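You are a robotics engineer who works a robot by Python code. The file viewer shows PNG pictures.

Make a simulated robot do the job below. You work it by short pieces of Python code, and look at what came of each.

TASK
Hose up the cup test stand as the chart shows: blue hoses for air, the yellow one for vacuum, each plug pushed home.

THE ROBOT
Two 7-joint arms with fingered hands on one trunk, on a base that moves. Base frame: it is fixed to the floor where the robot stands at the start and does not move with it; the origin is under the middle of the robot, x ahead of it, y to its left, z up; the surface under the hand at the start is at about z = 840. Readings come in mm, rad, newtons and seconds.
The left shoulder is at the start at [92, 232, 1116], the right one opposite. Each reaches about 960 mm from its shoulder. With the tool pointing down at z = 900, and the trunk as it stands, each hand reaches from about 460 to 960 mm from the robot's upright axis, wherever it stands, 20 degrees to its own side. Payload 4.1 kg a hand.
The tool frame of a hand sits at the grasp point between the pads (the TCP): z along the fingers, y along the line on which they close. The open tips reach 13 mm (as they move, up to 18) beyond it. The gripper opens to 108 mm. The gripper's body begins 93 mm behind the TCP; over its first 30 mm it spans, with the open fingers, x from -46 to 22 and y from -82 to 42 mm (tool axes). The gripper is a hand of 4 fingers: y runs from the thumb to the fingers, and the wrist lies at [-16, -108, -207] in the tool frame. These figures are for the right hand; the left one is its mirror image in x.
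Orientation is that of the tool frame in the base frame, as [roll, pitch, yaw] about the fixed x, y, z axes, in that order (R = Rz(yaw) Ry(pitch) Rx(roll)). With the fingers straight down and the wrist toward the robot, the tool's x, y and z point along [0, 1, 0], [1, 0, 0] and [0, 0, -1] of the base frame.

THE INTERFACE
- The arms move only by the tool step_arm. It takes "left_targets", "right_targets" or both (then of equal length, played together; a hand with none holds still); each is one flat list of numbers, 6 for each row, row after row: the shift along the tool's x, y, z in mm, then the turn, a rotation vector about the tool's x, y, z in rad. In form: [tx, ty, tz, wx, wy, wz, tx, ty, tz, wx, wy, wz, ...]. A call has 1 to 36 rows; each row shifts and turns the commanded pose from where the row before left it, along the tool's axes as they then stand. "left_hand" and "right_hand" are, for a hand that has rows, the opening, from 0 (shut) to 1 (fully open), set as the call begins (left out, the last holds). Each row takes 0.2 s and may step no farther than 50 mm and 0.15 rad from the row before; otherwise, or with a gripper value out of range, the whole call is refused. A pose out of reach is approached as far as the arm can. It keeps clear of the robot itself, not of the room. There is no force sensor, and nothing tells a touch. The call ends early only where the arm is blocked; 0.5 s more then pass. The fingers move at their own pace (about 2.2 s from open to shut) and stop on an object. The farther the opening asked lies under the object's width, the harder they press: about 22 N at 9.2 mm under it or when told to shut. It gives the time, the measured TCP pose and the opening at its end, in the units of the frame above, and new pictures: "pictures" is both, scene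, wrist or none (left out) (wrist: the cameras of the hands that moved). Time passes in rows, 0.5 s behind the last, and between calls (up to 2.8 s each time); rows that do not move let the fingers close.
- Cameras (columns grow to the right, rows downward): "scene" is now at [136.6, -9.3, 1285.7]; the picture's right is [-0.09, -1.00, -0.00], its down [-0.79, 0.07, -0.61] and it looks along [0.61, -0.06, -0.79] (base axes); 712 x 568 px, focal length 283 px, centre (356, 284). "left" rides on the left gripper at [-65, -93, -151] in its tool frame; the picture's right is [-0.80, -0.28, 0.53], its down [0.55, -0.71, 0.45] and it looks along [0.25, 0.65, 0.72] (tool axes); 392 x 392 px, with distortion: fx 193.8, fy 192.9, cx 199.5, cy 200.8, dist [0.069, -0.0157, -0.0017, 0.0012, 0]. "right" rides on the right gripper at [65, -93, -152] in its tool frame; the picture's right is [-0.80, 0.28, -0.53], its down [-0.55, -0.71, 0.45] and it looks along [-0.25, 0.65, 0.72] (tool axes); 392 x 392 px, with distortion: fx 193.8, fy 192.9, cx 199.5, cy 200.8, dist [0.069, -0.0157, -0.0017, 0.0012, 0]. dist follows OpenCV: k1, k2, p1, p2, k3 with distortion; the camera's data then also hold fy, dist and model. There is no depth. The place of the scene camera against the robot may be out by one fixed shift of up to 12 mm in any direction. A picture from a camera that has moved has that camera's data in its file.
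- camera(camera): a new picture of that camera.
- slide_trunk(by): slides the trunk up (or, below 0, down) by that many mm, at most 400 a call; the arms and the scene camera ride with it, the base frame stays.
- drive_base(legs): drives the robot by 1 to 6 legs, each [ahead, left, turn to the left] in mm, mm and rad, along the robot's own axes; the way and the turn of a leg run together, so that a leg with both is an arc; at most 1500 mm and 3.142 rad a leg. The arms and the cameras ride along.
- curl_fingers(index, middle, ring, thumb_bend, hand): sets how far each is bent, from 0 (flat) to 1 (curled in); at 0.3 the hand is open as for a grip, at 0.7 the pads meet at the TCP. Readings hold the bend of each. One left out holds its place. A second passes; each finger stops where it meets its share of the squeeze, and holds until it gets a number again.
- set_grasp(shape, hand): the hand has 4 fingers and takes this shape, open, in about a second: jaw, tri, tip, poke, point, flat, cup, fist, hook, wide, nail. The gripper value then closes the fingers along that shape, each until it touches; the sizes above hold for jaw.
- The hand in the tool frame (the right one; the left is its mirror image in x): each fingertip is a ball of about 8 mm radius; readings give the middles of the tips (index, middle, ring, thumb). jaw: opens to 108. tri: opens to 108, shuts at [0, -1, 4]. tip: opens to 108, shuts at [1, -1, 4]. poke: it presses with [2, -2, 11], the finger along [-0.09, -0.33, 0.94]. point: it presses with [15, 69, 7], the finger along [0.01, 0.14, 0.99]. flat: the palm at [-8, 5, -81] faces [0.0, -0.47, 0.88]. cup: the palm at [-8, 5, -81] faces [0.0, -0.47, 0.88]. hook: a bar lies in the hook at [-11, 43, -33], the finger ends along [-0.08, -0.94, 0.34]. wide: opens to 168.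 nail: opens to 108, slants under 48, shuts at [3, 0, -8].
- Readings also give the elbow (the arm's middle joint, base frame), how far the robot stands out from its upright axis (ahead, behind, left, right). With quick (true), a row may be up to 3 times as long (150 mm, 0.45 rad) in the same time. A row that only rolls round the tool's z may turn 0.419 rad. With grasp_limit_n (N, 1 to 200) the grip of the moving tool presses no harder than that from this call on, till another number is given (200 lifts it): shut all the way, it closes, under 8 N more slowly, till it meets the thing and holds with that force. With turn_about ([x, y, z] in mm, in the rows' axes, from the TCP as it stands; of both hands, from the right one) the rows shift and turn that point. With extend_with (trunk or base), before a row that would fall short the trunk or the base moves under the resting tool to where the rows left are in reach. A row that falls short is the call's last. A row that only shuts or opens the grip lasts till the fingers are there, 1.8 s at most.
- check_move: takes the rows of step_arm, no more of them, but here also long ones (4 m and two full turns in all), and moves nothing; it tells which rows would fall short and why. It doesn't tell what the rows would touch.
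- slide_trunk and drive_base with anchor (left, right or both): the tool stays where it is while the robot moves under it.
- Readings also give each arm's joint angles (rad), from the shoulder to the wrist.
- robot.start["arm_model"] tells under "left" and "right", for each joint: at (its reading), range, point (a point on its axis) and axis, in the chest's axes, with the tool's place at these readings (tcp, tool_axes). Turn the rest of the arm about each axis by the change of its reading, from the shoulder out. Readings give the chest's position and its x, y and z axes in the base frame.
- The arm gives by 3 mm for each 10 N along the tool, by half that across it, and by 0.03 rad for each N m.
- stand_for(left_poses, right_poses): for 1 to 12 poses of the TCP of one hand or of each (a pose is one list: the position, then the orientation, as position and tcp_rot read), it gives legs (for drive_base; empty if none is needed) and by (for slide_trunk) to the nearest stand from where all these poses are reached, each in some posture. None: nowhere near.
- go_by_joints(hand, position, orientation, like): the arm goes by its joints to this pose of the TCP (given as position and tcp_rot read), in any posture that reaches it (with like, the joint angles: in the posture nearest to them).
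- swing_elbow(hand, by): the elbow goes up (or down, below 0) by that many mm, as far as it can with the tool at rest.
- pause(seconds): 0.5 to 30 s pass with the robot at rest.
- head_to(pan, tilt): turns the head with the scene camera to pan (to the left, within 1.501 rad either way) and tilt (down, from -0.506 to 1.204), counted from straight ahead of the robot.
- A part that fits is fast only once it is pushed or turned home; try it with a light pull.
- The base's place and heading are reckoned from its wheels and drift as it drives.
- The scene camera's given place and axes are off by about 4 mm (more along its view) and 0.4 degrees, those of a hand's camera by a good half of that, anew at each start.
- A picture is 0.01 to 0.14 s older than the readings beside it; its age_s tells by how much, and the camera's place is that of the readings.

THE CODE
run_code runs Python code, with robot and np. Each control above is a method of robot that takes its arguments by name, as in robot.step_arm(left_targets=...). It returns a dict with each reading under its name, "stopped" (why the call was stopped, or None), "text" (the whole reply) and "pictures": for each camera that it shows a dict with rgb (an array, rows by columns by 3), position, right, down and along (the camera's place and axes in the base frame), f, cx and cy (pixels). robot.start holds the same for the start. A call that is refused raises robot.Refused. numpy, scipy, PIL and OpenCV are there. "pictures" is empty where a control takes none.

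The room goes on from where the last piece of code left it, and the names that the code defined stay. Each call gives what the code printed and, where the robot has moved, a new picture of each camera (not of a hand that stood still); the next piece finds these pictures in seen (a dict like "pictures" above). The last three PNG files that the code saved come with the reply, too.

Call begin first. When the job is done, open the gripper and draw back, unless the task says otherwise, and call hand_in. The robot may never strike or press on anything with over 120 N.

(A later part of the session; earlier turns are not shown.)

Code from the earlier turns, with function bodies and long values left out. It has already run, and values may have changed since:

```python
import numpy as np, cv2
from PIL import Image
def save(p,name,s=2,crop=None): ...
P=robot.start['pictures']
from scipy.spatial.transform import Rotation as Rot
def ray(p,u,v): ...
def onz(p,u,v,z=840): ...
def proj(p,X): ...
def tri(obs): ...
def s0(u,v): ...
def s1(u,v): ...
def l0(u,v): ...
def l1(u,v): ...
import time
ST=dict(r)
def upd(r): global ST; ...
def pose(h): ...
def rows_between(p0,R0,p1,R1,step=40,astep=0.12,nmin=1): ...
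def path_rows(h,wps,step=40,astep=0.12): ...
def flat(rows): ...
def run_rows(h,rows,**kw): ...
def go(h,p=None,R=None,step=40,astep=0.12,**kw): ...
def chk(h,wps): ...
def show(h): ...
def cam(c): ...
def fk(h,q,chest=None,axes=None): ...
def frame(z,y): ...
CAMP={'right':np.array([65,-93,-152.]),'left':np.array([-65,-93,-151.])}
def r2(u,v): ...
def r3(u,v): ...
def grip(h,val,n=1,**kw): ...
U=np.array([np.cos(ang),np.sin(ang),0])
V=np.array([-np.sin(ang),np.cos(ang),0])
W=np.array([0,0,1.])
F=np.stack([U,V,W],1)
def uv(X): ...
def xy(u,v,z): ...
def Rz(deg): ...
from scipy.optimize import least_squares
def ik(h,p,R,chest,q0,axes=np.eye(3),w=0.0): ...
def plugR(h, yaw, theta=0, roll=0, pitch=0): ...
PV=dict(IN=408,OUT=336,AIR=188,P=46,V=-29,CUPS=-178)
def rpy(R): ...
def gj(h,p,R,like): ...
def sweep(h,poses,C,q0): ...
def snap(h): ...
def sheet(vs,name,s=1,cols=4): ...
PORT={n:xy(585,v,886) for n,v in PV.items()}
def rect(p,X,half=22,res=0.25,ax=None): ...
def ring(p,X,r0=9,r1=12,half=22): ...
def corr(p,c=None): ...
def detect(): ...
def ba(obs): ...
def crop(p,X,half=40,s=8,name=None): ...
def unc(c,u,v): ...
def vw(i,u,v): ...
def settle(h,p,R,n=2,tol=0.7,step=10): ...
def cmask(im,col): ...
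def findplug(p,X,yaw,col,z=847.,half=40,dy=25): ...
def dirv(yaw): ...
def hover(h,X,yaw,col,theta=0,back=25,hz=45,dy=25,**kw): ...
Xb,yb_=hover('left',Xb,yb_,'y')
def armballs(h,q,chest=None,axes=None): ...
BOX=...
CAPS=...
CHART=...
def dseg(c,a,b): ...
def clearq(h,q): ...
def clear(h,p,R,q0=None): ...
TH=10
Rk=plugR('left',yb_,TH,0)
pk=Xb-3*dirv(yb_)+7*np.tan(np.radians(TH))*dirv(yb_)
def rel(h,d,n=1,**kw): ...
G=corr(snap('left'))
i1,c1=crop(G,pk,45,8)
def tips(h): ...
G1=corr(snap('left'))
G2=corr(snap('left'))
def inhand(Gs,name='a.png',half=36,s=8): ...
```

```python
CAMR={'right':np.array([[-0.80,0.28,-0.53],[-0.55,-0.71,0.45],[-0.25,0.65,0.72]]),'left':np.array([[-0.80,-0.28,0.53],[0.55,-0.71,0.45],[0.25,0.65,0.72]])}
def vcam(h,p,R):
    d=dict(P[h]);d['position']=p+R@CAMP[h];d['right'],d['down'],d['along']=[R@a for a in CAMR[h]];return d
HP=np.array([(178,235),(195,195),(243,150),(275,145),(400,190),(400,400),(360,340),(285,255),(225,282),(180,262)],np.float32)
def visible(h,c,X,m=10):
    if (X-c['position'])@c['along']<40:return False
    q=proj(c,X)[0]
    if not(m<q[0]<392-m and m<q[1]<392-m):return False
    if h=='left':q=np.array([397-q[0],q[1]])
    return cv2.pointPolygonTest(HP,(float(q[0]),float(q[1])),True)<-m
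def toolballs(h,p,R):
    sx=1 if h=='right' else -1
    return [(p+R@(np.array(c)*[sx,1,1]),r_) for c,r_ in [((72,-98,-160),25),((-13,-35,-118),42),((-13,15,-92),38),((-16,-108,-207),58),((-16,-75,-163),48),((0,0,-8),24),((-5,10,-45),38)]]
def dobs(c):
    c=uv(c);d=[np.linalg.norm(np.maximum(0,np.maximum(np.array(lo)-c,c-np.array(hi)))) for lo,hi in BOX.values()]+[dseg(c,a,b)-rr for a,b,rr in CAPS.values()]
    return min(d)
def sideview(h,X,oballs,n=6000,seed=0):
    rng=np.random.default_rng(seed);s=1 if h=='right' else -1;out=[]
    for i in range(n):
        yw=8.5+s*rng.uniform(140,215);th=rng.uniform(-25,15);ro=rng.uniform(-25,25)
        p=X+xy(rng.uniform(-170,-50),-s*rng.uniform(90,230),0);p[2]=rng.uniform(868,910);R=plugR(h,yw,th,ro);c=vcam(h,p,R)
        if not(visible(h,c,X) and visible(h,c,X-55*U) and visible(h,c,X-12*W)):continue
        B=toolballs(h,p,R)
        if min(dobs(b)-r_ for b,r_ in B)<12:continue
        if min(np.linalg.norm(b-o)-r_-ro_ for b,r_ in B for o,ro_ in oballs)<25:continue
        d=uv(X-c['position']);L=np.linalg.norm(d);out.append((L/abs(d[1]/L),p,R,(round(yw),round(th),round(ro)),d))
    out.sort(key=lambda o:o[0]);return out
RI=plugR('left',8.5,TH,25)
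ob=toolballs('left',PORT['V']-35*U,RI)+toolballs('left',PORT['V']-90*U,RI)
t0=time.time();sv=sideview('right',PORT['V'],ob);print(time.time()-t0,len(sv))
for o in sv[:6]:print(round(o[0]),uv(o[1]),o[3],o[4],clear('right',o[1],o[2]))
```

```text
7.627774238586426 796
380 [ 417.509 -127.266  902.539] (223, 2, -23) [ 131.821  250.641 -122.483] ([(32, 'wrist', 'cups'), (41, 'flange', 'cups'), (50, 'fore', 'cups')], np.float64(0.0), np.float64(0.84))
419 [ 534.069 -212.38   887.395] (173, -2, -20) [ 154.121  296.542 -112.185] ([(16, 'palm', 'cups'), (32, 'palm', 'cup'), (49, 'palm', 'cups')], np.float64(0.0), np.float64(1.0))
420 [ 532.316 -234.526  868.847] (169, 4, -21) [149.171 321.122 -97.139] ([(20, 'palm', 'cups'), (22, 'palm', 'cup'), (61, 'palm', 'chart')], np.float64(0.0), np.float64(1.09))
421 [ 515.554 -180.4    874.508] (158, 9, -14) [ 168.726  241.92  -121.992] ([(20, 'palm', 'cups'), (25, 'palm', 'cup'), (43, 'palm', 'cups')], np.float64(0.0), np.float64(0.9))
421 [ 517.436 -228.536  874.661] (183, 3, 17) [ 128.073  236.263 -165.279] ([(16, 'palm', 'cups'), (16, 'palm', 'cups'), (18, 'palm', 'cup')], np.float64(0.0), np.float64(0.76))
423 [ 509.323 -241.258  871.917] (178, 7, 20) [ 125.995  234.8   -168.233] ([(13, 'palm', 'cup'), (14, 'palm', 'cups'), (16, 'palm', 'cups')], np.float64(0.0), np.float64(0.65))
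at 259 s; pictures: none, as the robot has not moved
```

```python
prs=xy(525,-205,885);Rrs=plugR('right',173,-2,-15)
print(clear('right',prs,Rrs),chk('right',[(xy(450,-205,920),Rrs),(prs,Rrs)]))
run_rows('right',path_rows('right',[(xy(450,-205,920),Rrs),(prs,Rrs)],step=25));show('right');print(clearq('right',ST['right_joint angles']))
TIP=np.array([-2-32*np.cos(np.radians(TH)),0,-7+32*np.sin(np.radians(TH))])
pl=PORT['V']-45*U-RI@TIP
wps=[(xy(470,120,895),plugR('left',30,TH,5)),(pl,RI)]
print(chk('left',wps),clear('left',pl,RI))
run_rows('left',path_rows('left',wps,step=15,astep=0.06));show('left');print(tips('left'))
upd(robot.pause(seconds=0.5))
GL=corr(snap('left'));GR=corr(snap('right'))
def two(X,name='a.png',hl=45,hr=36):
    global cL,cR
    i1,cL=crop(GL,X,hl,720//(2*hl));i2,cR=crop(GR,X,hr,720//(2*hr))
    o=np.zeros((720,1440,3),np.uint8);o[:i1.shape[0],:i1.shape[1]]=i1;o[:i2.shape[0],720:720+i2.shape[1]]=i2
    o=np.clip(255*(o/255.)**0.7,0,255).astype(np.uint8);Image.fromarray(o).save(name);return o
two(PORT['V']-40*U);
```

```text
([(23, 'palm', 'cups'), (36, 'palm', 'cup'), (46, 'palm', 'cups')], np.float64(0.0), np.float64(0.94)) every row is in reach
right fingertips at the last pose, as now bent (base frame): [[546.0, -114.0, 883.0], [560.0, -128.0, 886.0], [571.0, -150.0, 954.0], [547.0, -124.0, 884.0]]
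right p [ 550.  -122.7  884.2] rpy [2.881 0.035 3.012] gap 0.0 q [0.77, 0.974, -1.253, 1.562, -0.953, 0.578, 1.742] elb [312.7, -509.4, 1160.9] chest [5.6, 0.6, 1300.1]
[(25, 'palm', 'cups'), (39, 'palm', 'cup'), (45, 'palm', 'cups')]
every row is in reach
left fingertips at the last pose, as now bent (base frame): [[505.0, 58.0, 881.0], [483.0, 61.0, 933.0], [464.0, 59.0, 938.0], [506.0, 34.0, 892.0]] ([(72, 'palm', 'table'), (74, 'palm', 'ej'), (91, 'palm', 'ej')], np.float64(0.0), np.float64(0.64))
left p [506.   41.9 878.4] rpy [-2.696  0.154 -2.914] gap 10.3 q [1.262, 0.562, -1.553, 1.721, -1.972, 1.473, 0.154] elb [452.9, 333.2, 1226.7] chest [5.1, -1.7, 1300.7]
[506.635 -33.352 878.4  ] gap 10.3 idx [-2.9, 12.7, -8.1] mid [8.3, -3.4, -60.9] th [-1.4, -13.1, -9.4]
at 267 s; pictures: scene, right, left, a.png
```

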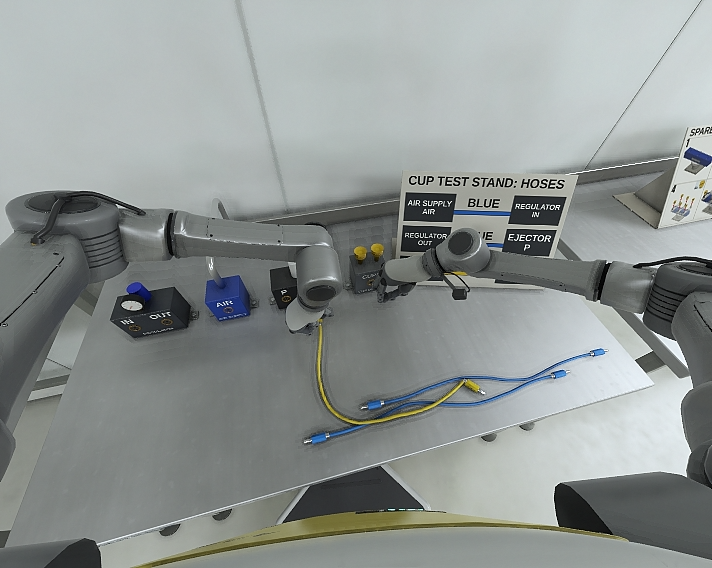

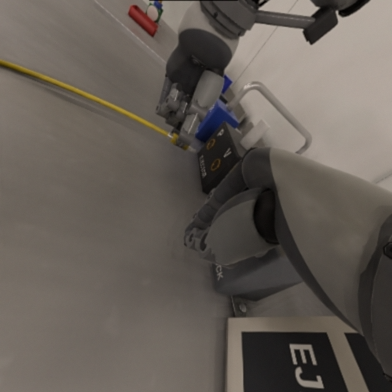

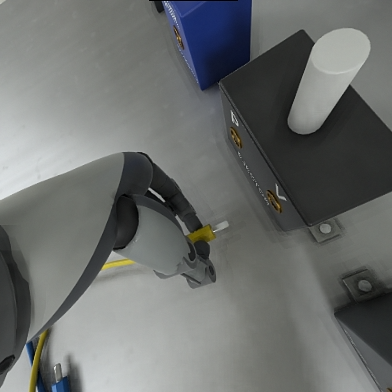

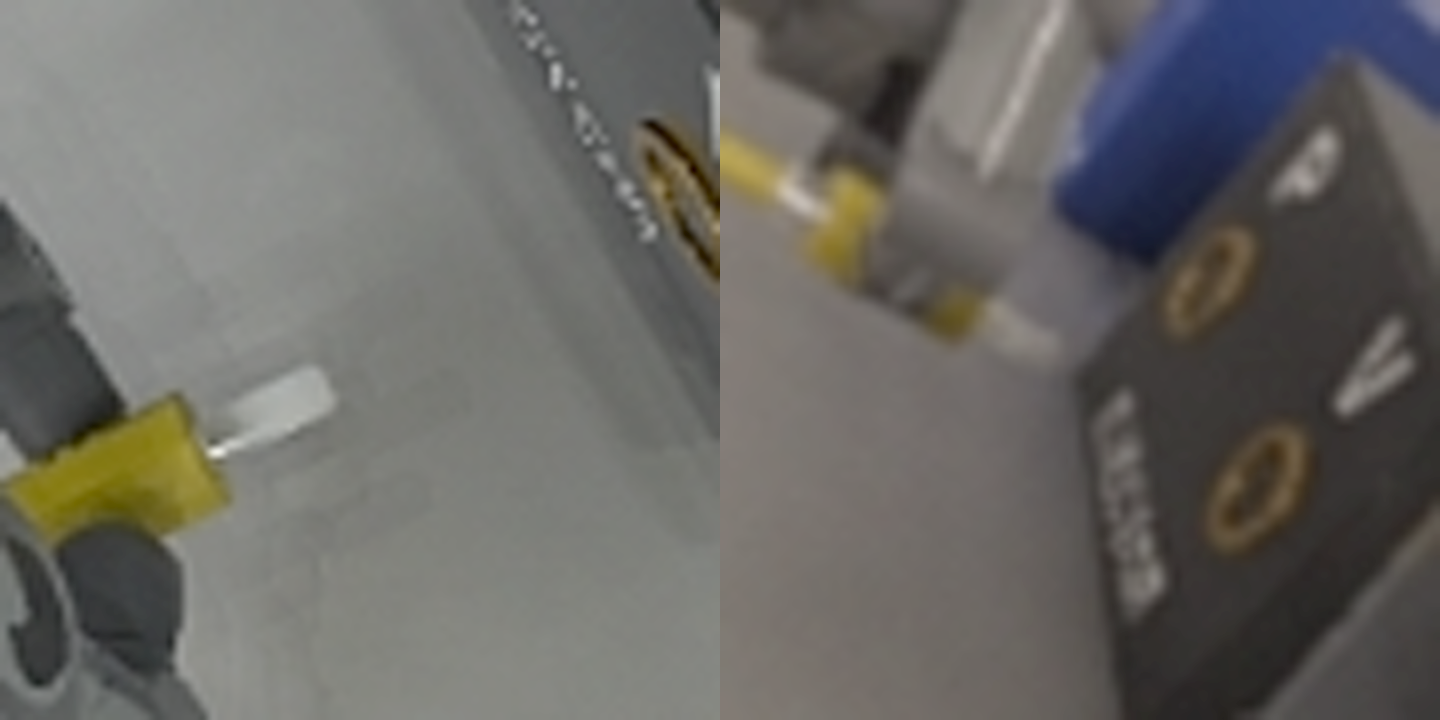

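```python
def fitplug(obs,x0=None,axis0=None):
    # obs: (camera, u, v, s): picture point of the axis at s mm from the sleeve's middle (nose tip at 30)
    def f(x):
        a=F@np.array([np.cos(x[3])*np.cos(x[4]),np.sin(x[3])*np.cos(x[4]),np.sin(x[4])]);T=x[:3]
        return np.ravel([proj(c,T+(s-30)*a)[0]-[u,v] for c,u,v,s in obs])
    T0=obs[0][0]['tool'][0]+30*U
    s_=least_squares(f,np.r_[T0,0,0]);x=s_.x
    a=F@np.array([np.cos(x[3])*np.cos(x[4]),np.sin(x[3])*np.cos(x[4]),np.sin(x[4])])
    print('tip',uv(x[:3]),'yaw,pitch',np.degrees(x[3:]),'res',s_.fun);return x[:3],a
def drawplug(o,T,a,port=None):
    o=o.copy();n1=np.cross(W,a);n1/=np.linalg.norm(n1);n2=np.cross(a,n1);t=np.linspace(0,2*np.pi,25)
    for c,cc,off in((GL,cL,0),(GR,cR,720)):
        def px(X):
            q=(proj(c,X)-cc[:2]+.5)*cc[2]-.5+[off,0];return np.round(q).astype(np.int32)
        for s,r_ in((0,2.2),(-16,7.5),(-44,7.5),(-51,4.5)):cv2.polylines(o,[px(T+s*a+r_*(np.outer(np.cos(t),n1)+np.outer(np.sin(t),n2)))],False,(255,0,0),1)
        cv2.polylines(o,[px(np.array([T,T-51*a]))],False,(255,0,0),1)
        if port is not None:
            for r_ in(3.5,10.5):cv2.polylines(o,[px(port+r_*(np.outer(np.cos(t),V)+np.outer(np.sin(t),W)))],False,(0,255,0),1)
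            cv2.polylines(o,[px(np.array([port,port-60*U]))],False,(0,255,0),1)
    return o
def Lp(u,v,s):return (GL,*unc(cL,u,v),s)
def Rp_(u,v,s):return (GR,*unc(cR,u-720,v),s)
T,a=fitplug([Lp(326,385,30),Lp(203,447,14),Rp_(1062,358,30),Rp_(832,215,-14),Rp_(780,187,-21)])
o=two(PORT['V']-40*U);Image.fromarray(drawplug(o,T,a,PORT['V'])).save('a.png')
p,R=pose('left');print('in hand',R.T@(T-p),R.T@a)
print('ring L',uv(ring(GL,PORT['V'])[0]),ring(GL,PORT['V'])[2],'ring R',uv(ring(GR,PORT['V'])[0]),ring(GR,PORT['V'])[2])
```

```text
tip [539.435 -30.125 883.947] yaw,pitch [2.159 1.32 ] res [ 0.273 -0.279  0.678  0.18  -0.388 -0.566 -0.901 -0.421  0.208 -0.098]
in hand [-33.672   0.616  -0.723] [-0.991  0.019  0.136]
ring L [584.5   -31.221 879.725] 0.31273606419563293 ring R [584.5   -28.809 882.187] 0.626884937286377
at 267 s; pictures: a.png
```

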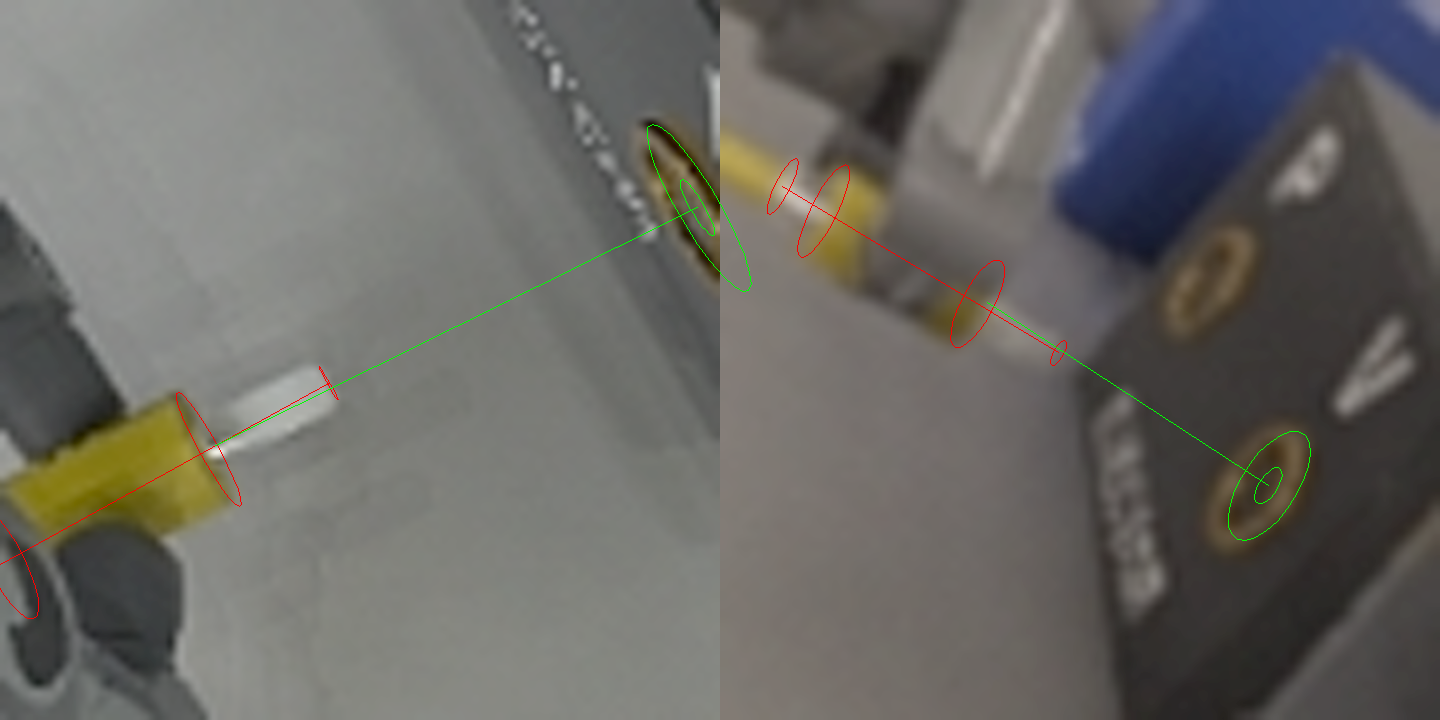

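```python
def ringpx(p,X,S=6,rad=5):
    c=proj(p,X)[0];H=30;x0=int(round(c[0]))-H;y0=int(round(c[1]))-H
    pad=np.pad(p['rgb'],((60,60),(60,60),(0,0)),mode='edge');im=pad[y0+60:y0+60+2*H+1,x0+60:x0+60+2*H+1].astype(np.float32)
    b=cv2.resize(np.clip(im[...,0]-im[...,2],0,200),None,fx=S,fy=S,interpolation=cv2.INTER_CUBIC)
    t=np.linspace(0,2*np.pi,90);T=np.zeros(b.shape,np.float32)
    q=(proj(p,X+10.4*(np.outer(np.cos(t),V)+np.outer(np.sin(t),W)))-[x0,y0]+.5)*S-.5
    th=2.8*p['f']/np.linalg.norm(X-p['position'])*S
    cv2.polylines(T,[np.round(q*16).astype(np.int32)],True,1.0,max(1,int(th)),cv2.LINE_AA,4);T=cv2.GaussianBlur(T,(0,0),0.7*S)
    lo=np.maximum((q.min(0)-3*S).astype(int),rad*S);hi=np.minimum((q.max(0)+3*S).astype(int),b.shape[0]-rad*S)
    m=cv2.matchTemplate(b[lo[1]-rad*S:hi[1]+rad*S,lo[0]-rad*S:hi[0]+rad*S],T[lo[1]:hi[1],lo[0]:hi[0]],cv2.TM_CCOEFF_NORMED);_,sc,_,loc=cv2.minMaxLoc(m)
    return c+(np.array(loc)/S-rad),sc
def lock(p,X,px=None):
    if px is None:px,sc=ringpx(p,X)
    else:sc=1
    o,d=ray(p,*px);e=X-o;e/=np.linalg.norm(e);Rr=Rot.from_rotvec(np.cross(d,e)).as_matrix();q=dict(p)
    print('lock shift px',px-proj(p,X)[0],round(sc,2))
    for k in('right','down','along'):q[k]=Rr@p[k]
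    return q
GR=lock(GR,PORT['V']);GL=lock(GL,PORT['V'])
T,a=fitplug([Lp(326,385,30),Lp(203,447,14),Rp_(1062,358,30),Rp_(832,215,-14),Rp_(780,187,-21)])
def align(h,T,a,goal,n=None,fix_dir=True,**kw):
    p,R=pose(h);dR=Rot.from_rotvec(np.cross(a,U)).as_matrix() if fix_dir else np.eye(3)
    return go(h,goal-dR@(T-p),dR@R,step=6,astep=0.03,**kw)
align('left',T,a,PORT['V']-14*U);upd(robot.pause(seconds=0.5));print(tips('left'))
GL=corr(snap('left'));GR=lock(corr(snap('right')),PORT['V']);two(PORT['V']-22*U,hl=36,hr=30);
```

```text
lock shift px [-1.167  0.333] 0.9
lock shift px [0.  0.5] 0.83
tip [540.008 -29.834 885.605] yaw,pitch [3.544 1.063] res [ 0.516 -0.529  0.964  0.368 -0.666 -0.886 -1.078 -0.571  0.031 -0.228]
[536.817 -33.009 877.4  ] gap 10.5 idx [-2.9, 12.7, -8.1] mid [8.3, -3.4, -60.9] th [-1.4, -13.1, -9.4]
lock shift px [-1.     0.333] 0.89
at 269 s; pictures: scene, left, a.png
```

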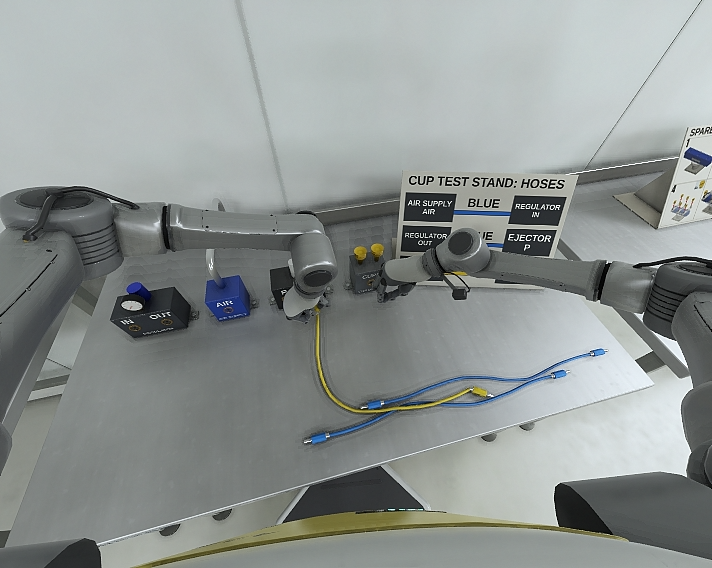

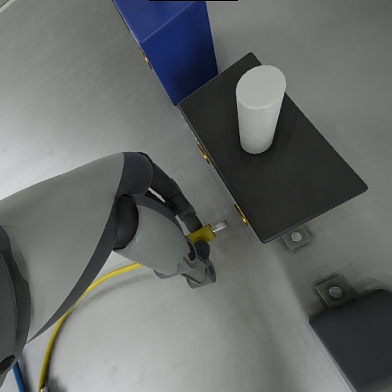

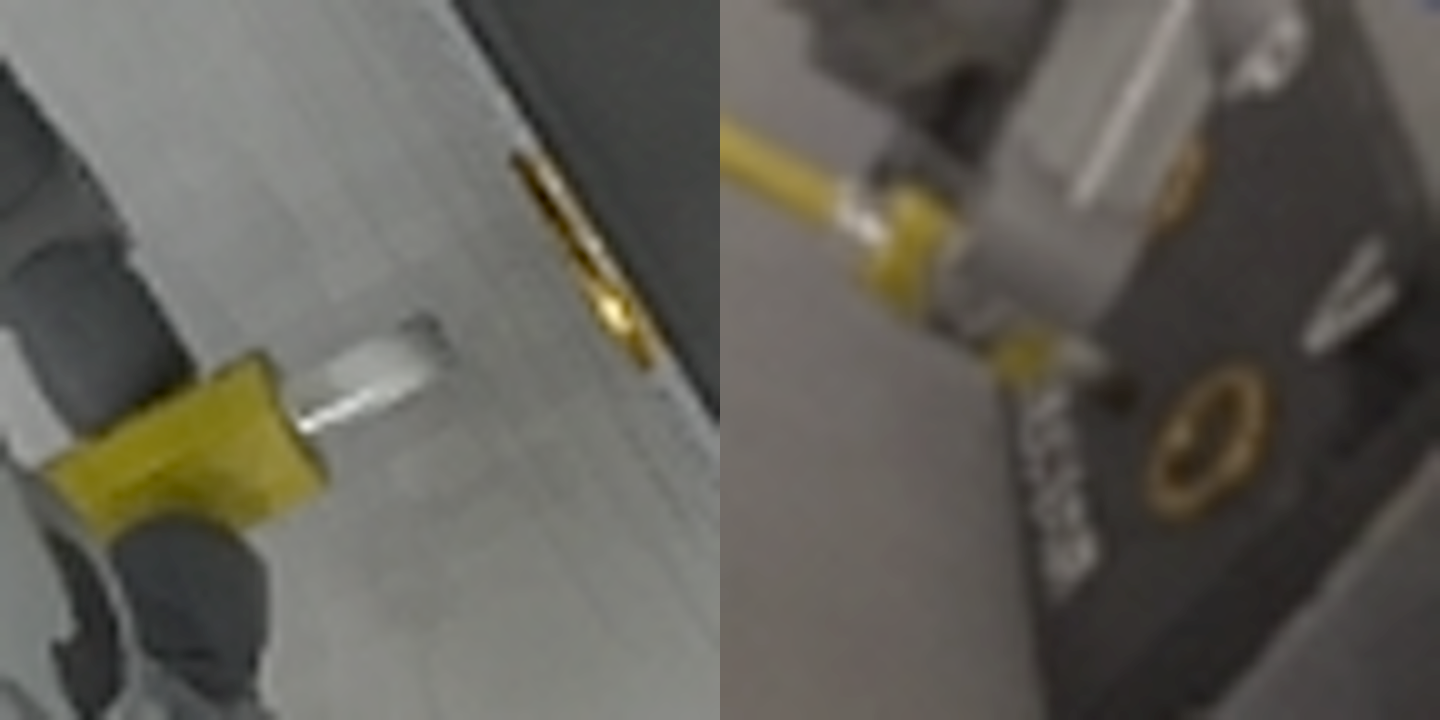

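```python
GL=lock(GL,PORT['V']-0.5*U,px=np.array(unc(cL,583,261)))
T,a=fitplug([Lp(437,335,30),Lp(291,417,14),Rp_(1128,397,30),Rp_(893,243,-14),Rp_(838,205,-21)])
o=two(PORT['V']-22*U,hl=36,hr=30) if False else np.array(Image.open('a.png'))
Image.fromarray(drawplug(o,T,a,PORT['V'])).save('a.png');print(uv(T-PORT['V']))
```

```text
lock shift px [0.662 0.972] 1
tip [569.893 -29.44  883.452] yaw,pitch [ 3.861 -1.827] res [ 0.369 -0.746  0.53   0.652 -0.233 -0.315 -0.945 -0.818  0.101  0.013]
[-14.607   1.36   -1.348]
at 269 s; pictures: a.png
```

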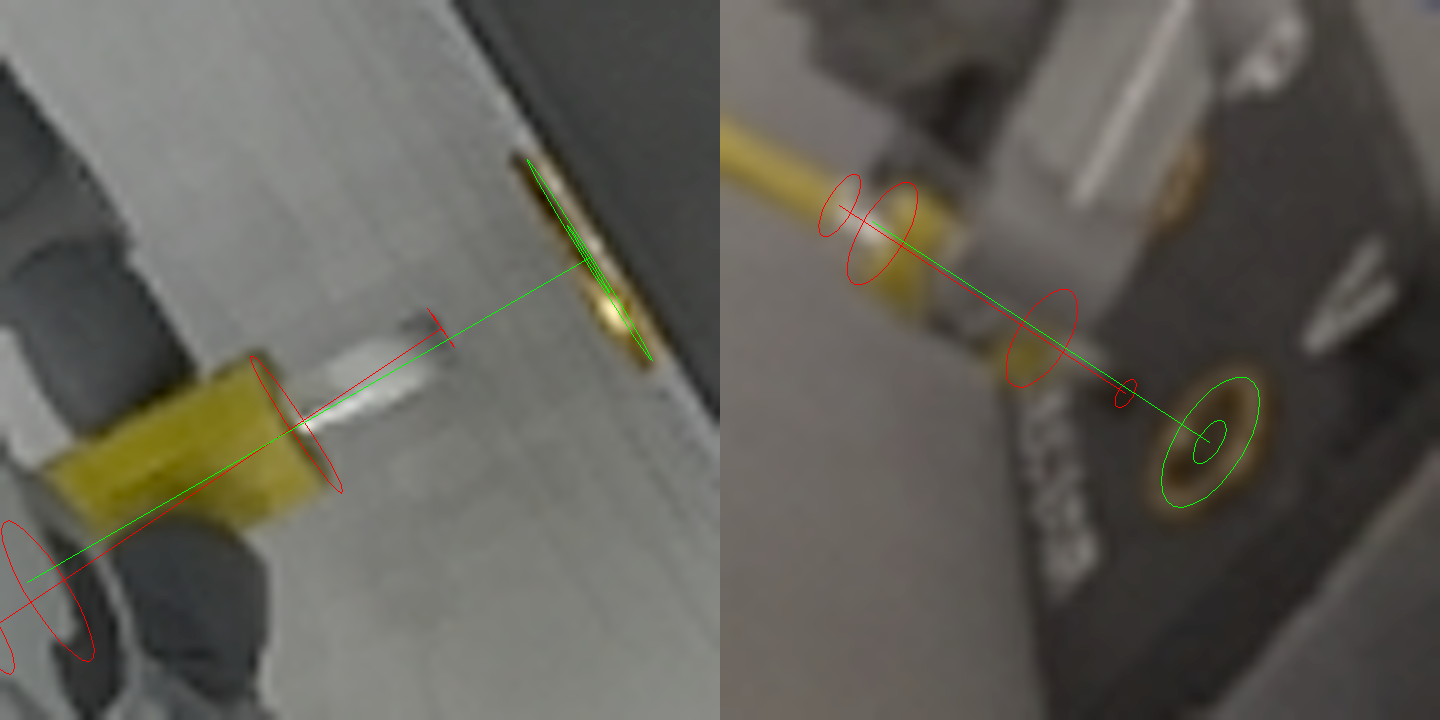

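```python
rel('left',xy(10,-0.4,0.8),n=3);print(tips('left'))
rel('left',xy(11,0,0),n=6);print(tips('left'))
upd(robot.pause(seconds=0.5))
GL=corr(snap('left'));GR=lock(corr(snap('right')),PORT['V']);two(PORT['V']-15*U,hl=36,hr=30);
```

```text
[548.081 -32.064 878.1  ] gap 10.4 idx [-2.9, 12.7, -8.1] mid [8.3, -3.4, -60.9] th [-1.4, -13.1, -9.4]
[556.774 -32.756 879.7  ] gap 10.4 idx [-2.9, 12.7, -8.1] mid [8.3, -3.4, -60.9] th [-1.4, -13.1, -9.4]
lock shift px [-1.667  0.167] 0.4
at 272 s; pictures: scene, left, a.png
```

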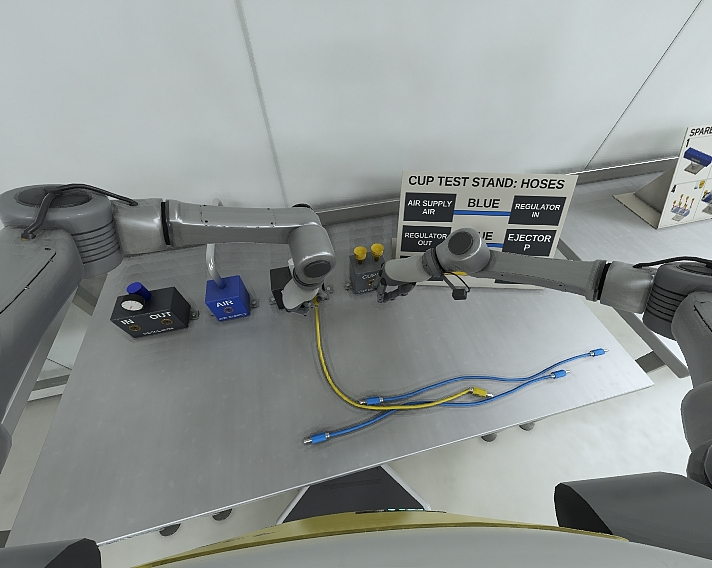

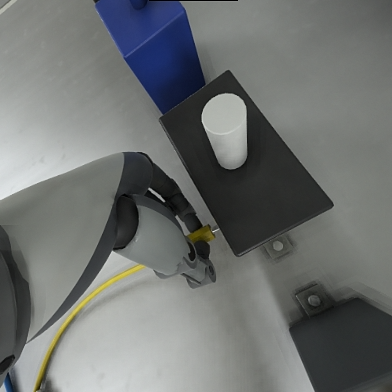

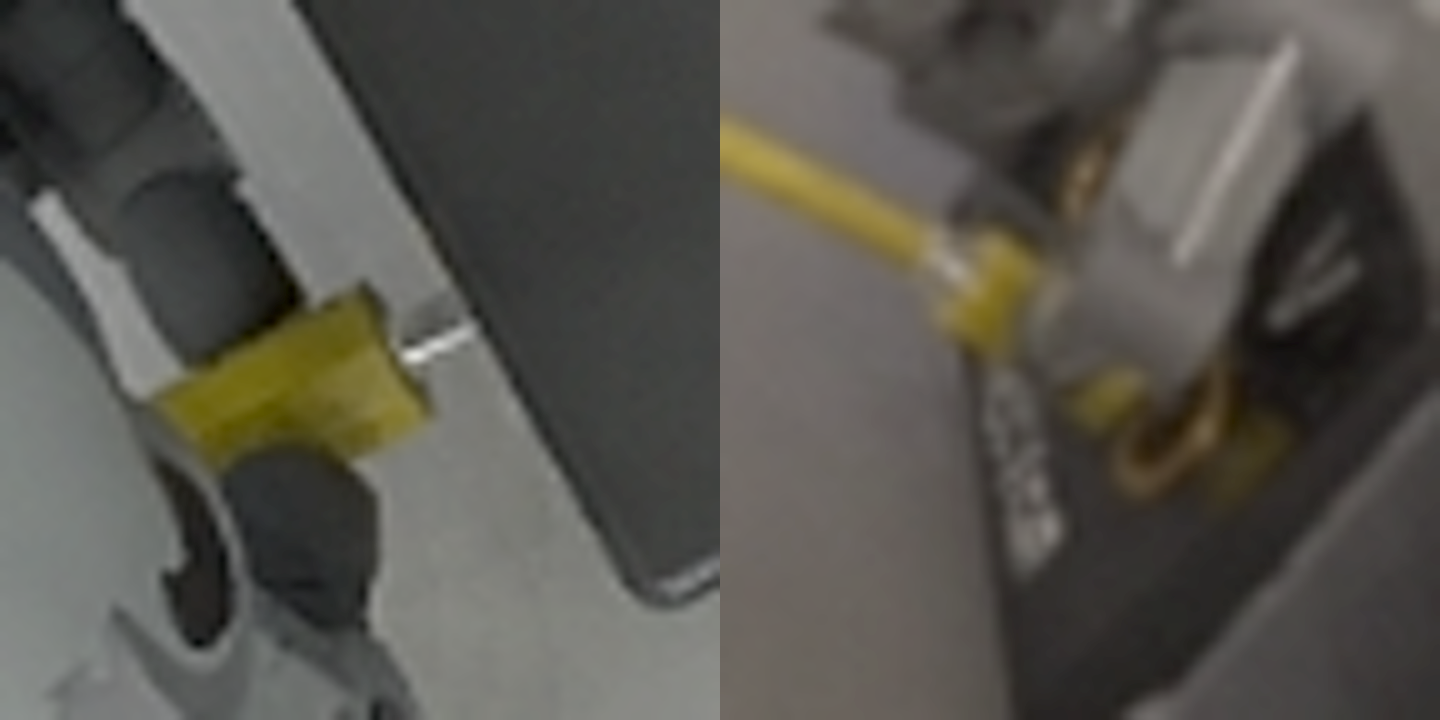

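```python
def look2(X,hl=30,hr=24):
    global GL,GR
    GL=corr(snap('left'));GR=corr(snap('right'));i1,_=crop(GL,X,hl,360//(2*hl));i2,_=crop(GR,X,hr*5//4,360//(2*(hr*5//4)))
    return np.clip(255*(np.vstack([i1,i2])/255.)**0.7,0,255).astype(np.uint8)
ims=[]
grip('left',0.0,n=4,grasp_limit_n=15);print(tips('left'));ims.append(look2(PORT['V']-20*U))
for i in range(3):
    rel('left',xy(4,0,0),n=2);print(tips('left'));ims.append(look2(PORT['V']-20*U))
Image.fromarray(np.hstack(ims)).save('a.png')
```

```text
[556.719 -32.445 879.4  ] gap 8.8 idx [-3.9, 12.7, -8.5] mid [9.2, -2.0, -63.5] th [-1.0, -11.2, -9.0]
[559.207 -32.715 879.1  ] gap 8.8 idx [-3.9, 12.7, -8.5] mid [9.2, -2.0, -63.5] th [-1.0, -11.2, -9.0]
[560.893 -32.26  879.1  ] gap 8.3 idx [-4.6, 12.3, -8.6] mid [9.2, -2.0, -63.5] th [-1.3, -11.7, -8.7]
[567.494 -32.741 879.3  ] gap 6.6 idx [-4.3, 9.4, -8.4] mid [9.2, -2.0, -63.5] th [-1.9, -10.0, -9.6]
at 276 s; pictures: scene, left, a.png
```

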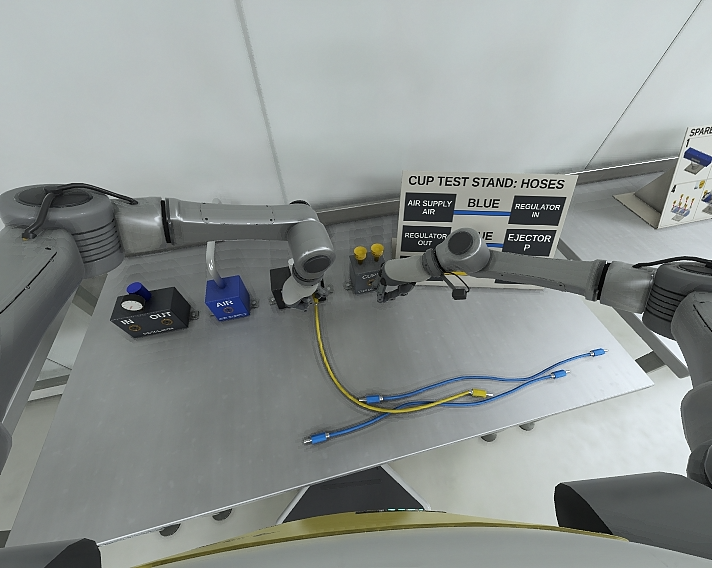

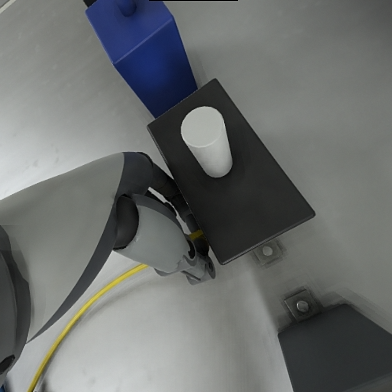

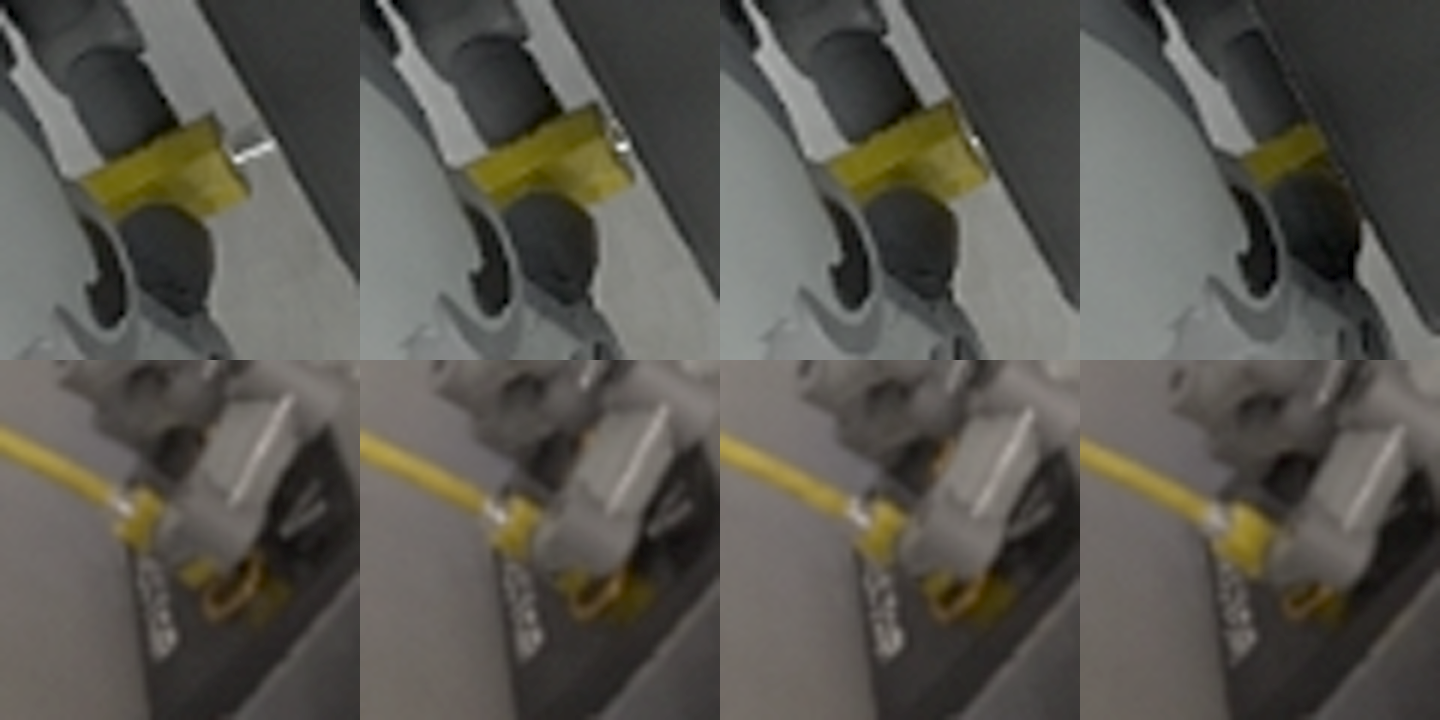

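```python
grip('left',0.22,n=3);print(tips('left'))
rel('left',xy(-26,0,0),n=5);print(tips('left'));upd(robot.pause(seconds=0.5))
GL=corr(snap('left'));GR=corr(snap('right'));o=two(PORT['V']-20*U,hl=36,hr=30)
Image.fromarray(drawplug(o,PORT['V']+9*U,U,PORT['V'])).save('b.png')
```

```text
[570.916 -32.848 877.6  ] gap 24.6 idx [-2.5, 18.3, -7.6] mid [8.8, -3.9, -51.9] th [0.2, -19.6, -9.6]
[544.838 -32.792 877.9  ] gap 24.6 idx [-2.5, 18.3, -7.6] mid [8.8, -3.9, -51.9] th [0.2, -19.6, -9.6]
at 280 s; pictures: scene, left, a.png, b.png
```

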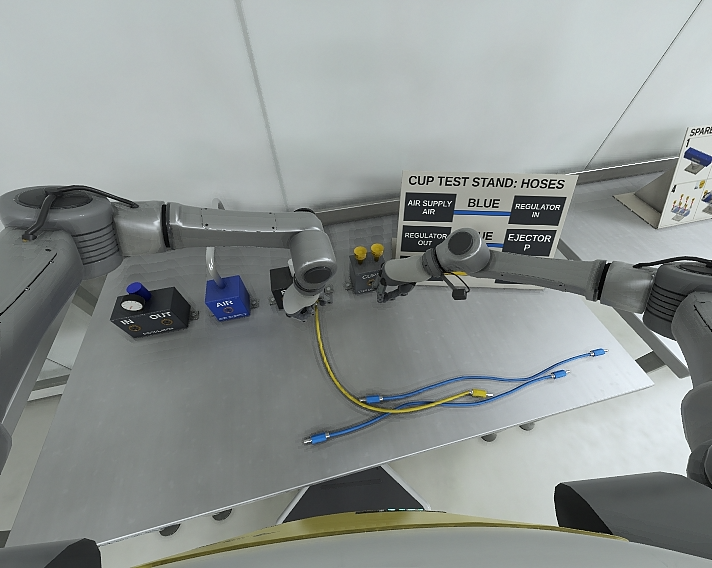

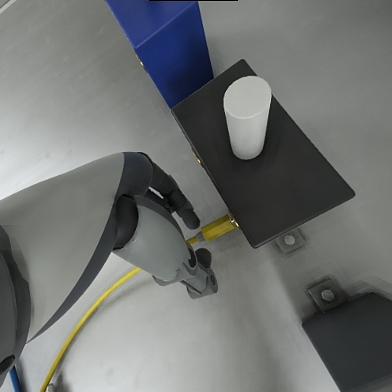

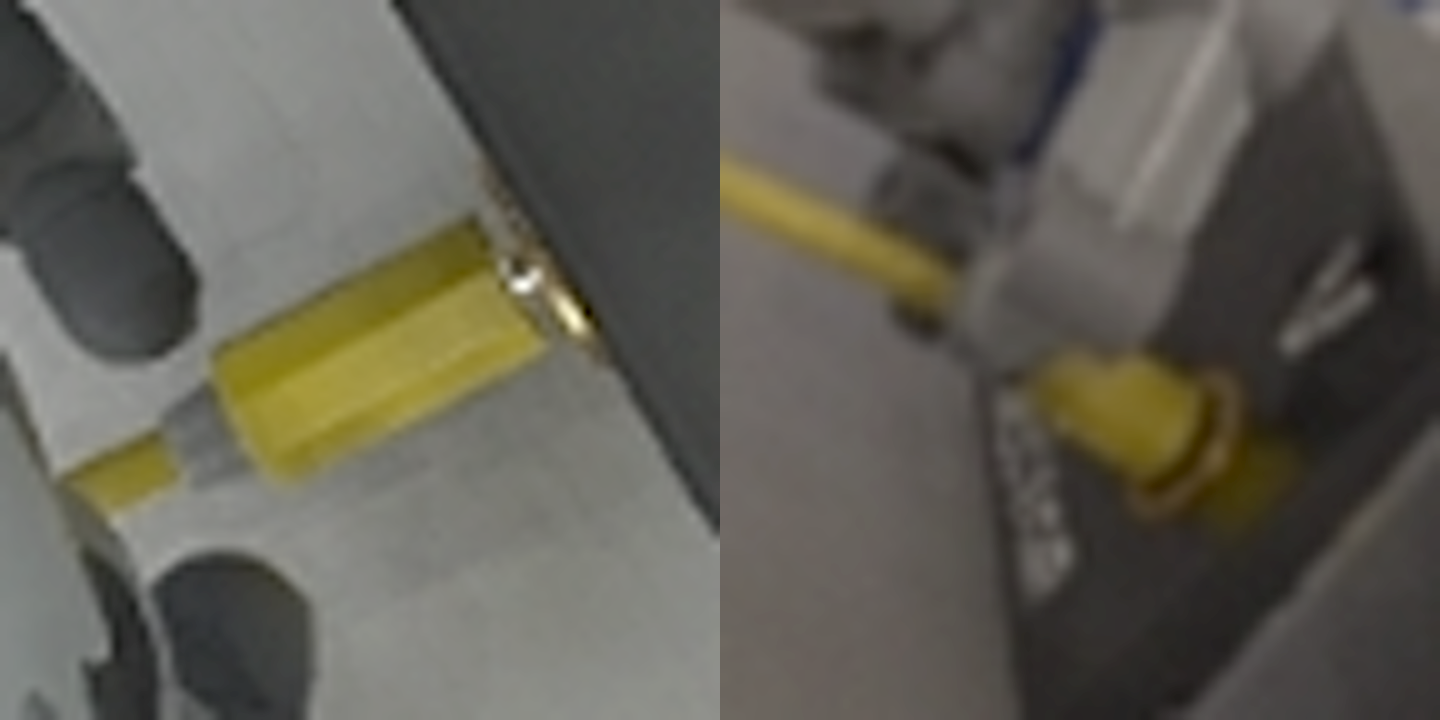

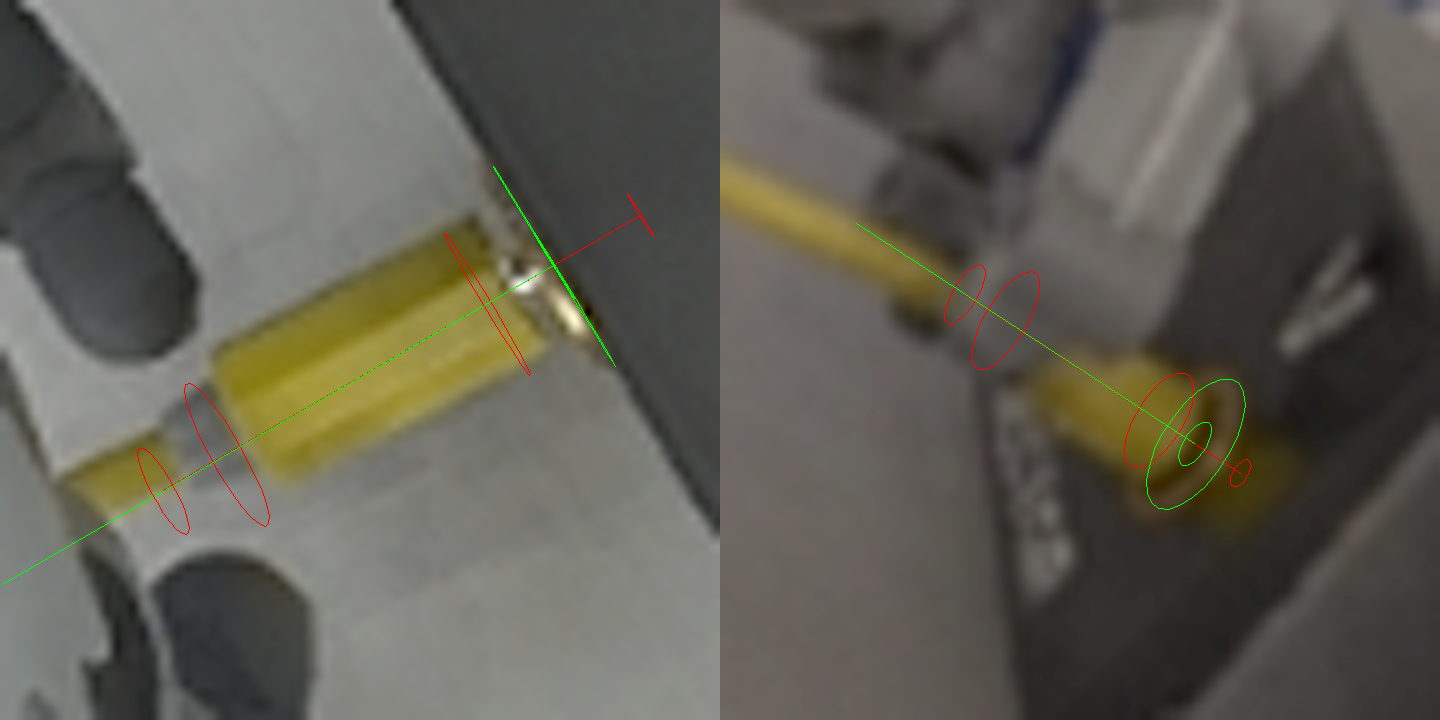

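```python
ims=[]
grip('left',0.0,n=4,grasp_limit_n=20);print(tips('left'));ims.append(look2(PORT['V']-25*U))
for i in range(3):
    rel('left',xy(3.5,-0.3,0),n=2);print(tips('left'));ims.append(look2(PORT['V']-25*U))
Image.fromarray(np.hstack(ims)).save('a.png')
```

```text
[544.595 -33.059 878.1  ] gap 3.2 idx [-2.6, 10.1, -8.4] mid [9.0, -2.4, -62.3] th [-1.9, -9.0, -8.6]
[544.907 -33.005 879.   ] gap 3.8 idx [-2.6, 10.1, -8.4] mid [8.7, -2.2, -62.4] th [-1.9, -9.0, -8.6]
[545.729 -34.948 879.6  ] gap 3.6 idx [-2.6, 10.1, -8.4] mid [8.7, -2.2, -62.4] th [-1.9, -9.0, -8.6]
[549.797 -33.432 878.9  ] gap 3.5 idx [-2.6, 10.1, -8.4] mid [8.7, -2.2, -62.4] th [-1.9, -9.0, -8.6]
at 285 s; pictures: scene, left, a.png
```

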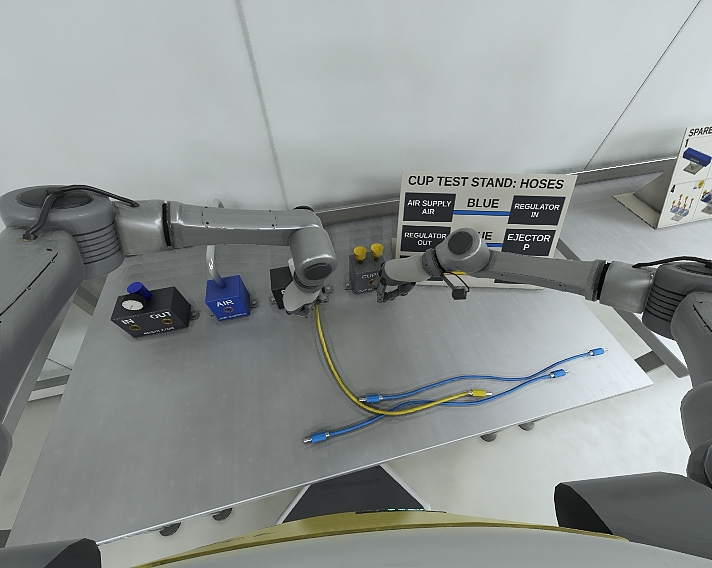

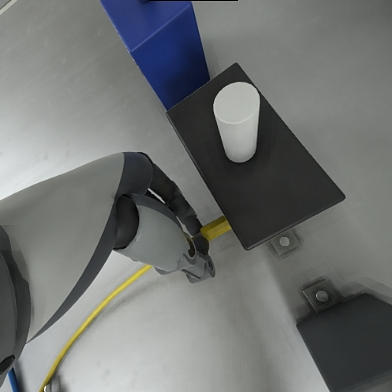

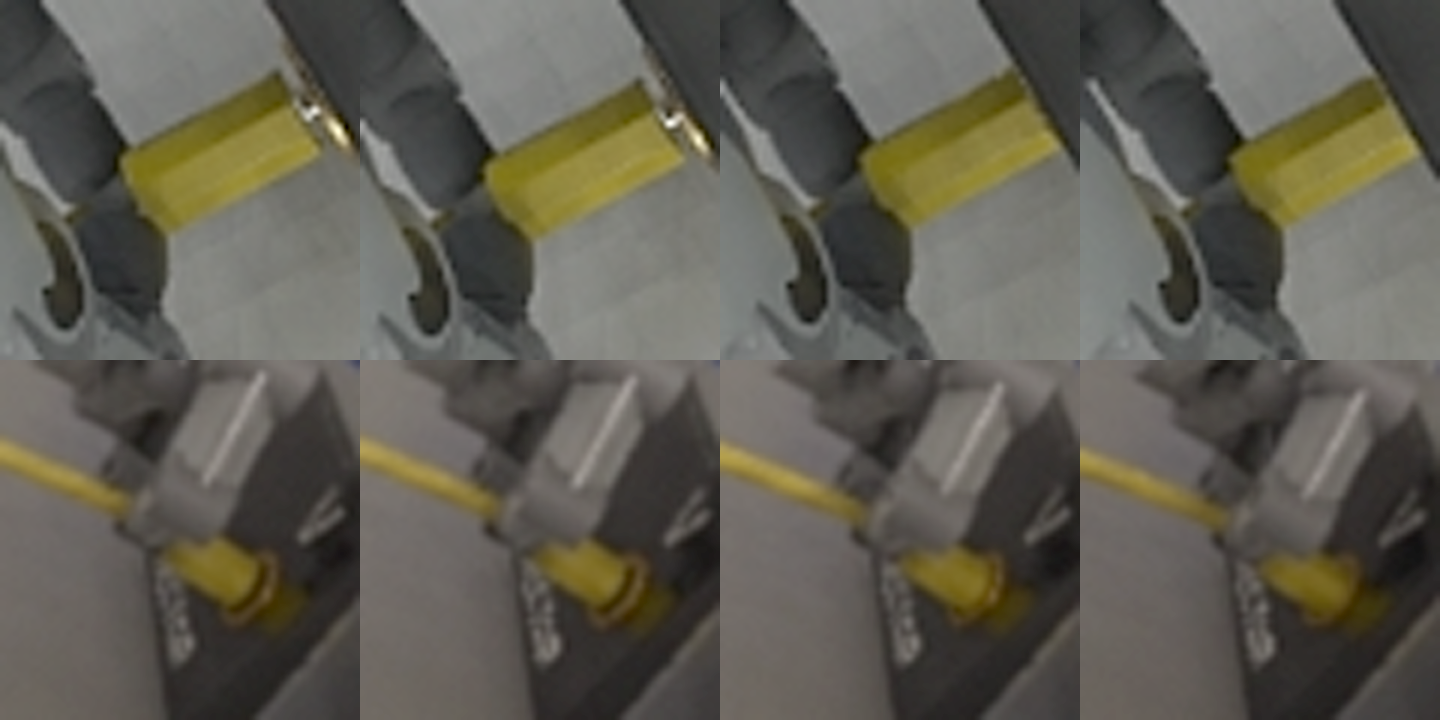

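```python
ims=[]
rel('left',xy(3,0,0),n=2);print(tips('left'));ims.append(look2(PORT['V']-25*U))
rel('left',xy(-7,0,0),n=3);print(tips('left'));ims.append(look2(PORT['V']-25*U))
Image.fromarray(np.hstack(ims)).save('a.png')
```

```text
[549.867 -33.645 879.6  ] gap 3.7 idx [-2.6, 10.1, -8.4] mid [8.7, -2.2, -62.4] th [-1.9, -9.0, -8.6]
[548.947 -33.71  878.7  ] gap 3.1 idx [-3.5, 9.1, -7.9] mid [8.7, -2.2, -62.4] th [-1.9, -9.0, -8.6]
at 287 s; pictures: scene, a.png
```

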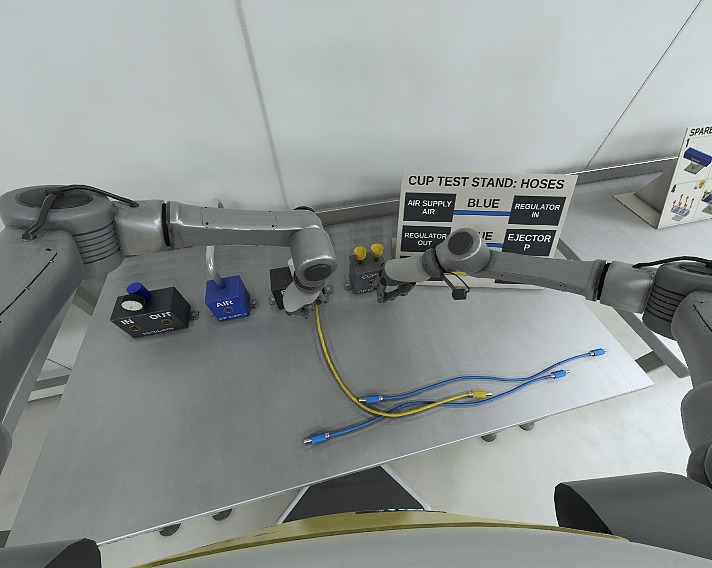

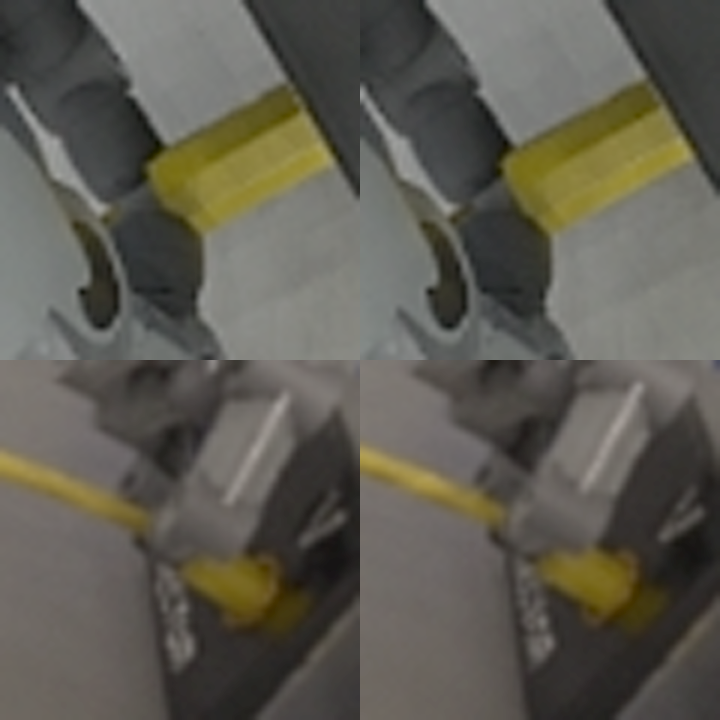

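```python
rel('left',xy(-2,0,0),n=1)
grip('left',0.0,n=3,grasp_limit_n=4);print(tips('left'))
rel('left',xy(-6,0,0),n=4);print(tips('left'))
grip('left',0.25,n=3);print(tips('left'))
go('left',xy(530,-32.8,878),None,step=5);upd(robot.pause(seconds=0.5));print(tips('left'))
GL=corr(snap('left'));GR=corr(snap('right'));o=two(PORT['V']-20*U,hl=36,hr=30)
Image.fromarray(drawplug(o,PORT['V']+17*U,U,PORT['V'])).save('a.png')
```

```text
[548.478 -34.145 879.4  ] gap 2.2 idx [-2.7, 9.4, -7.1] mid [9.2, -3.0, -62.4] th [-2.1, -10.3, -8.5]
[543.444 -34.    878.1  ] gap 2.9 idx [-2.7, 9.4, -7.1] mid [10.6, -3.7, -59.9] th [-2.2, -8.7, -8.6]
[542.44  -33.951 879.1  ] gap 26.9 idx [-1.9, 21.1, -7.5] mid [10.0, -3.9, -52.7] th [-0.8, -23.5, -9.1]
[530.231 -32.429 878.5  ] gap 26.9 idx [-1.9, 21.1, -7.5] mid [10.0, -3.9, -52.7] th [-0.8, -23.5, -9.1]
at 294 s; pictures: scene, left, a.png
```

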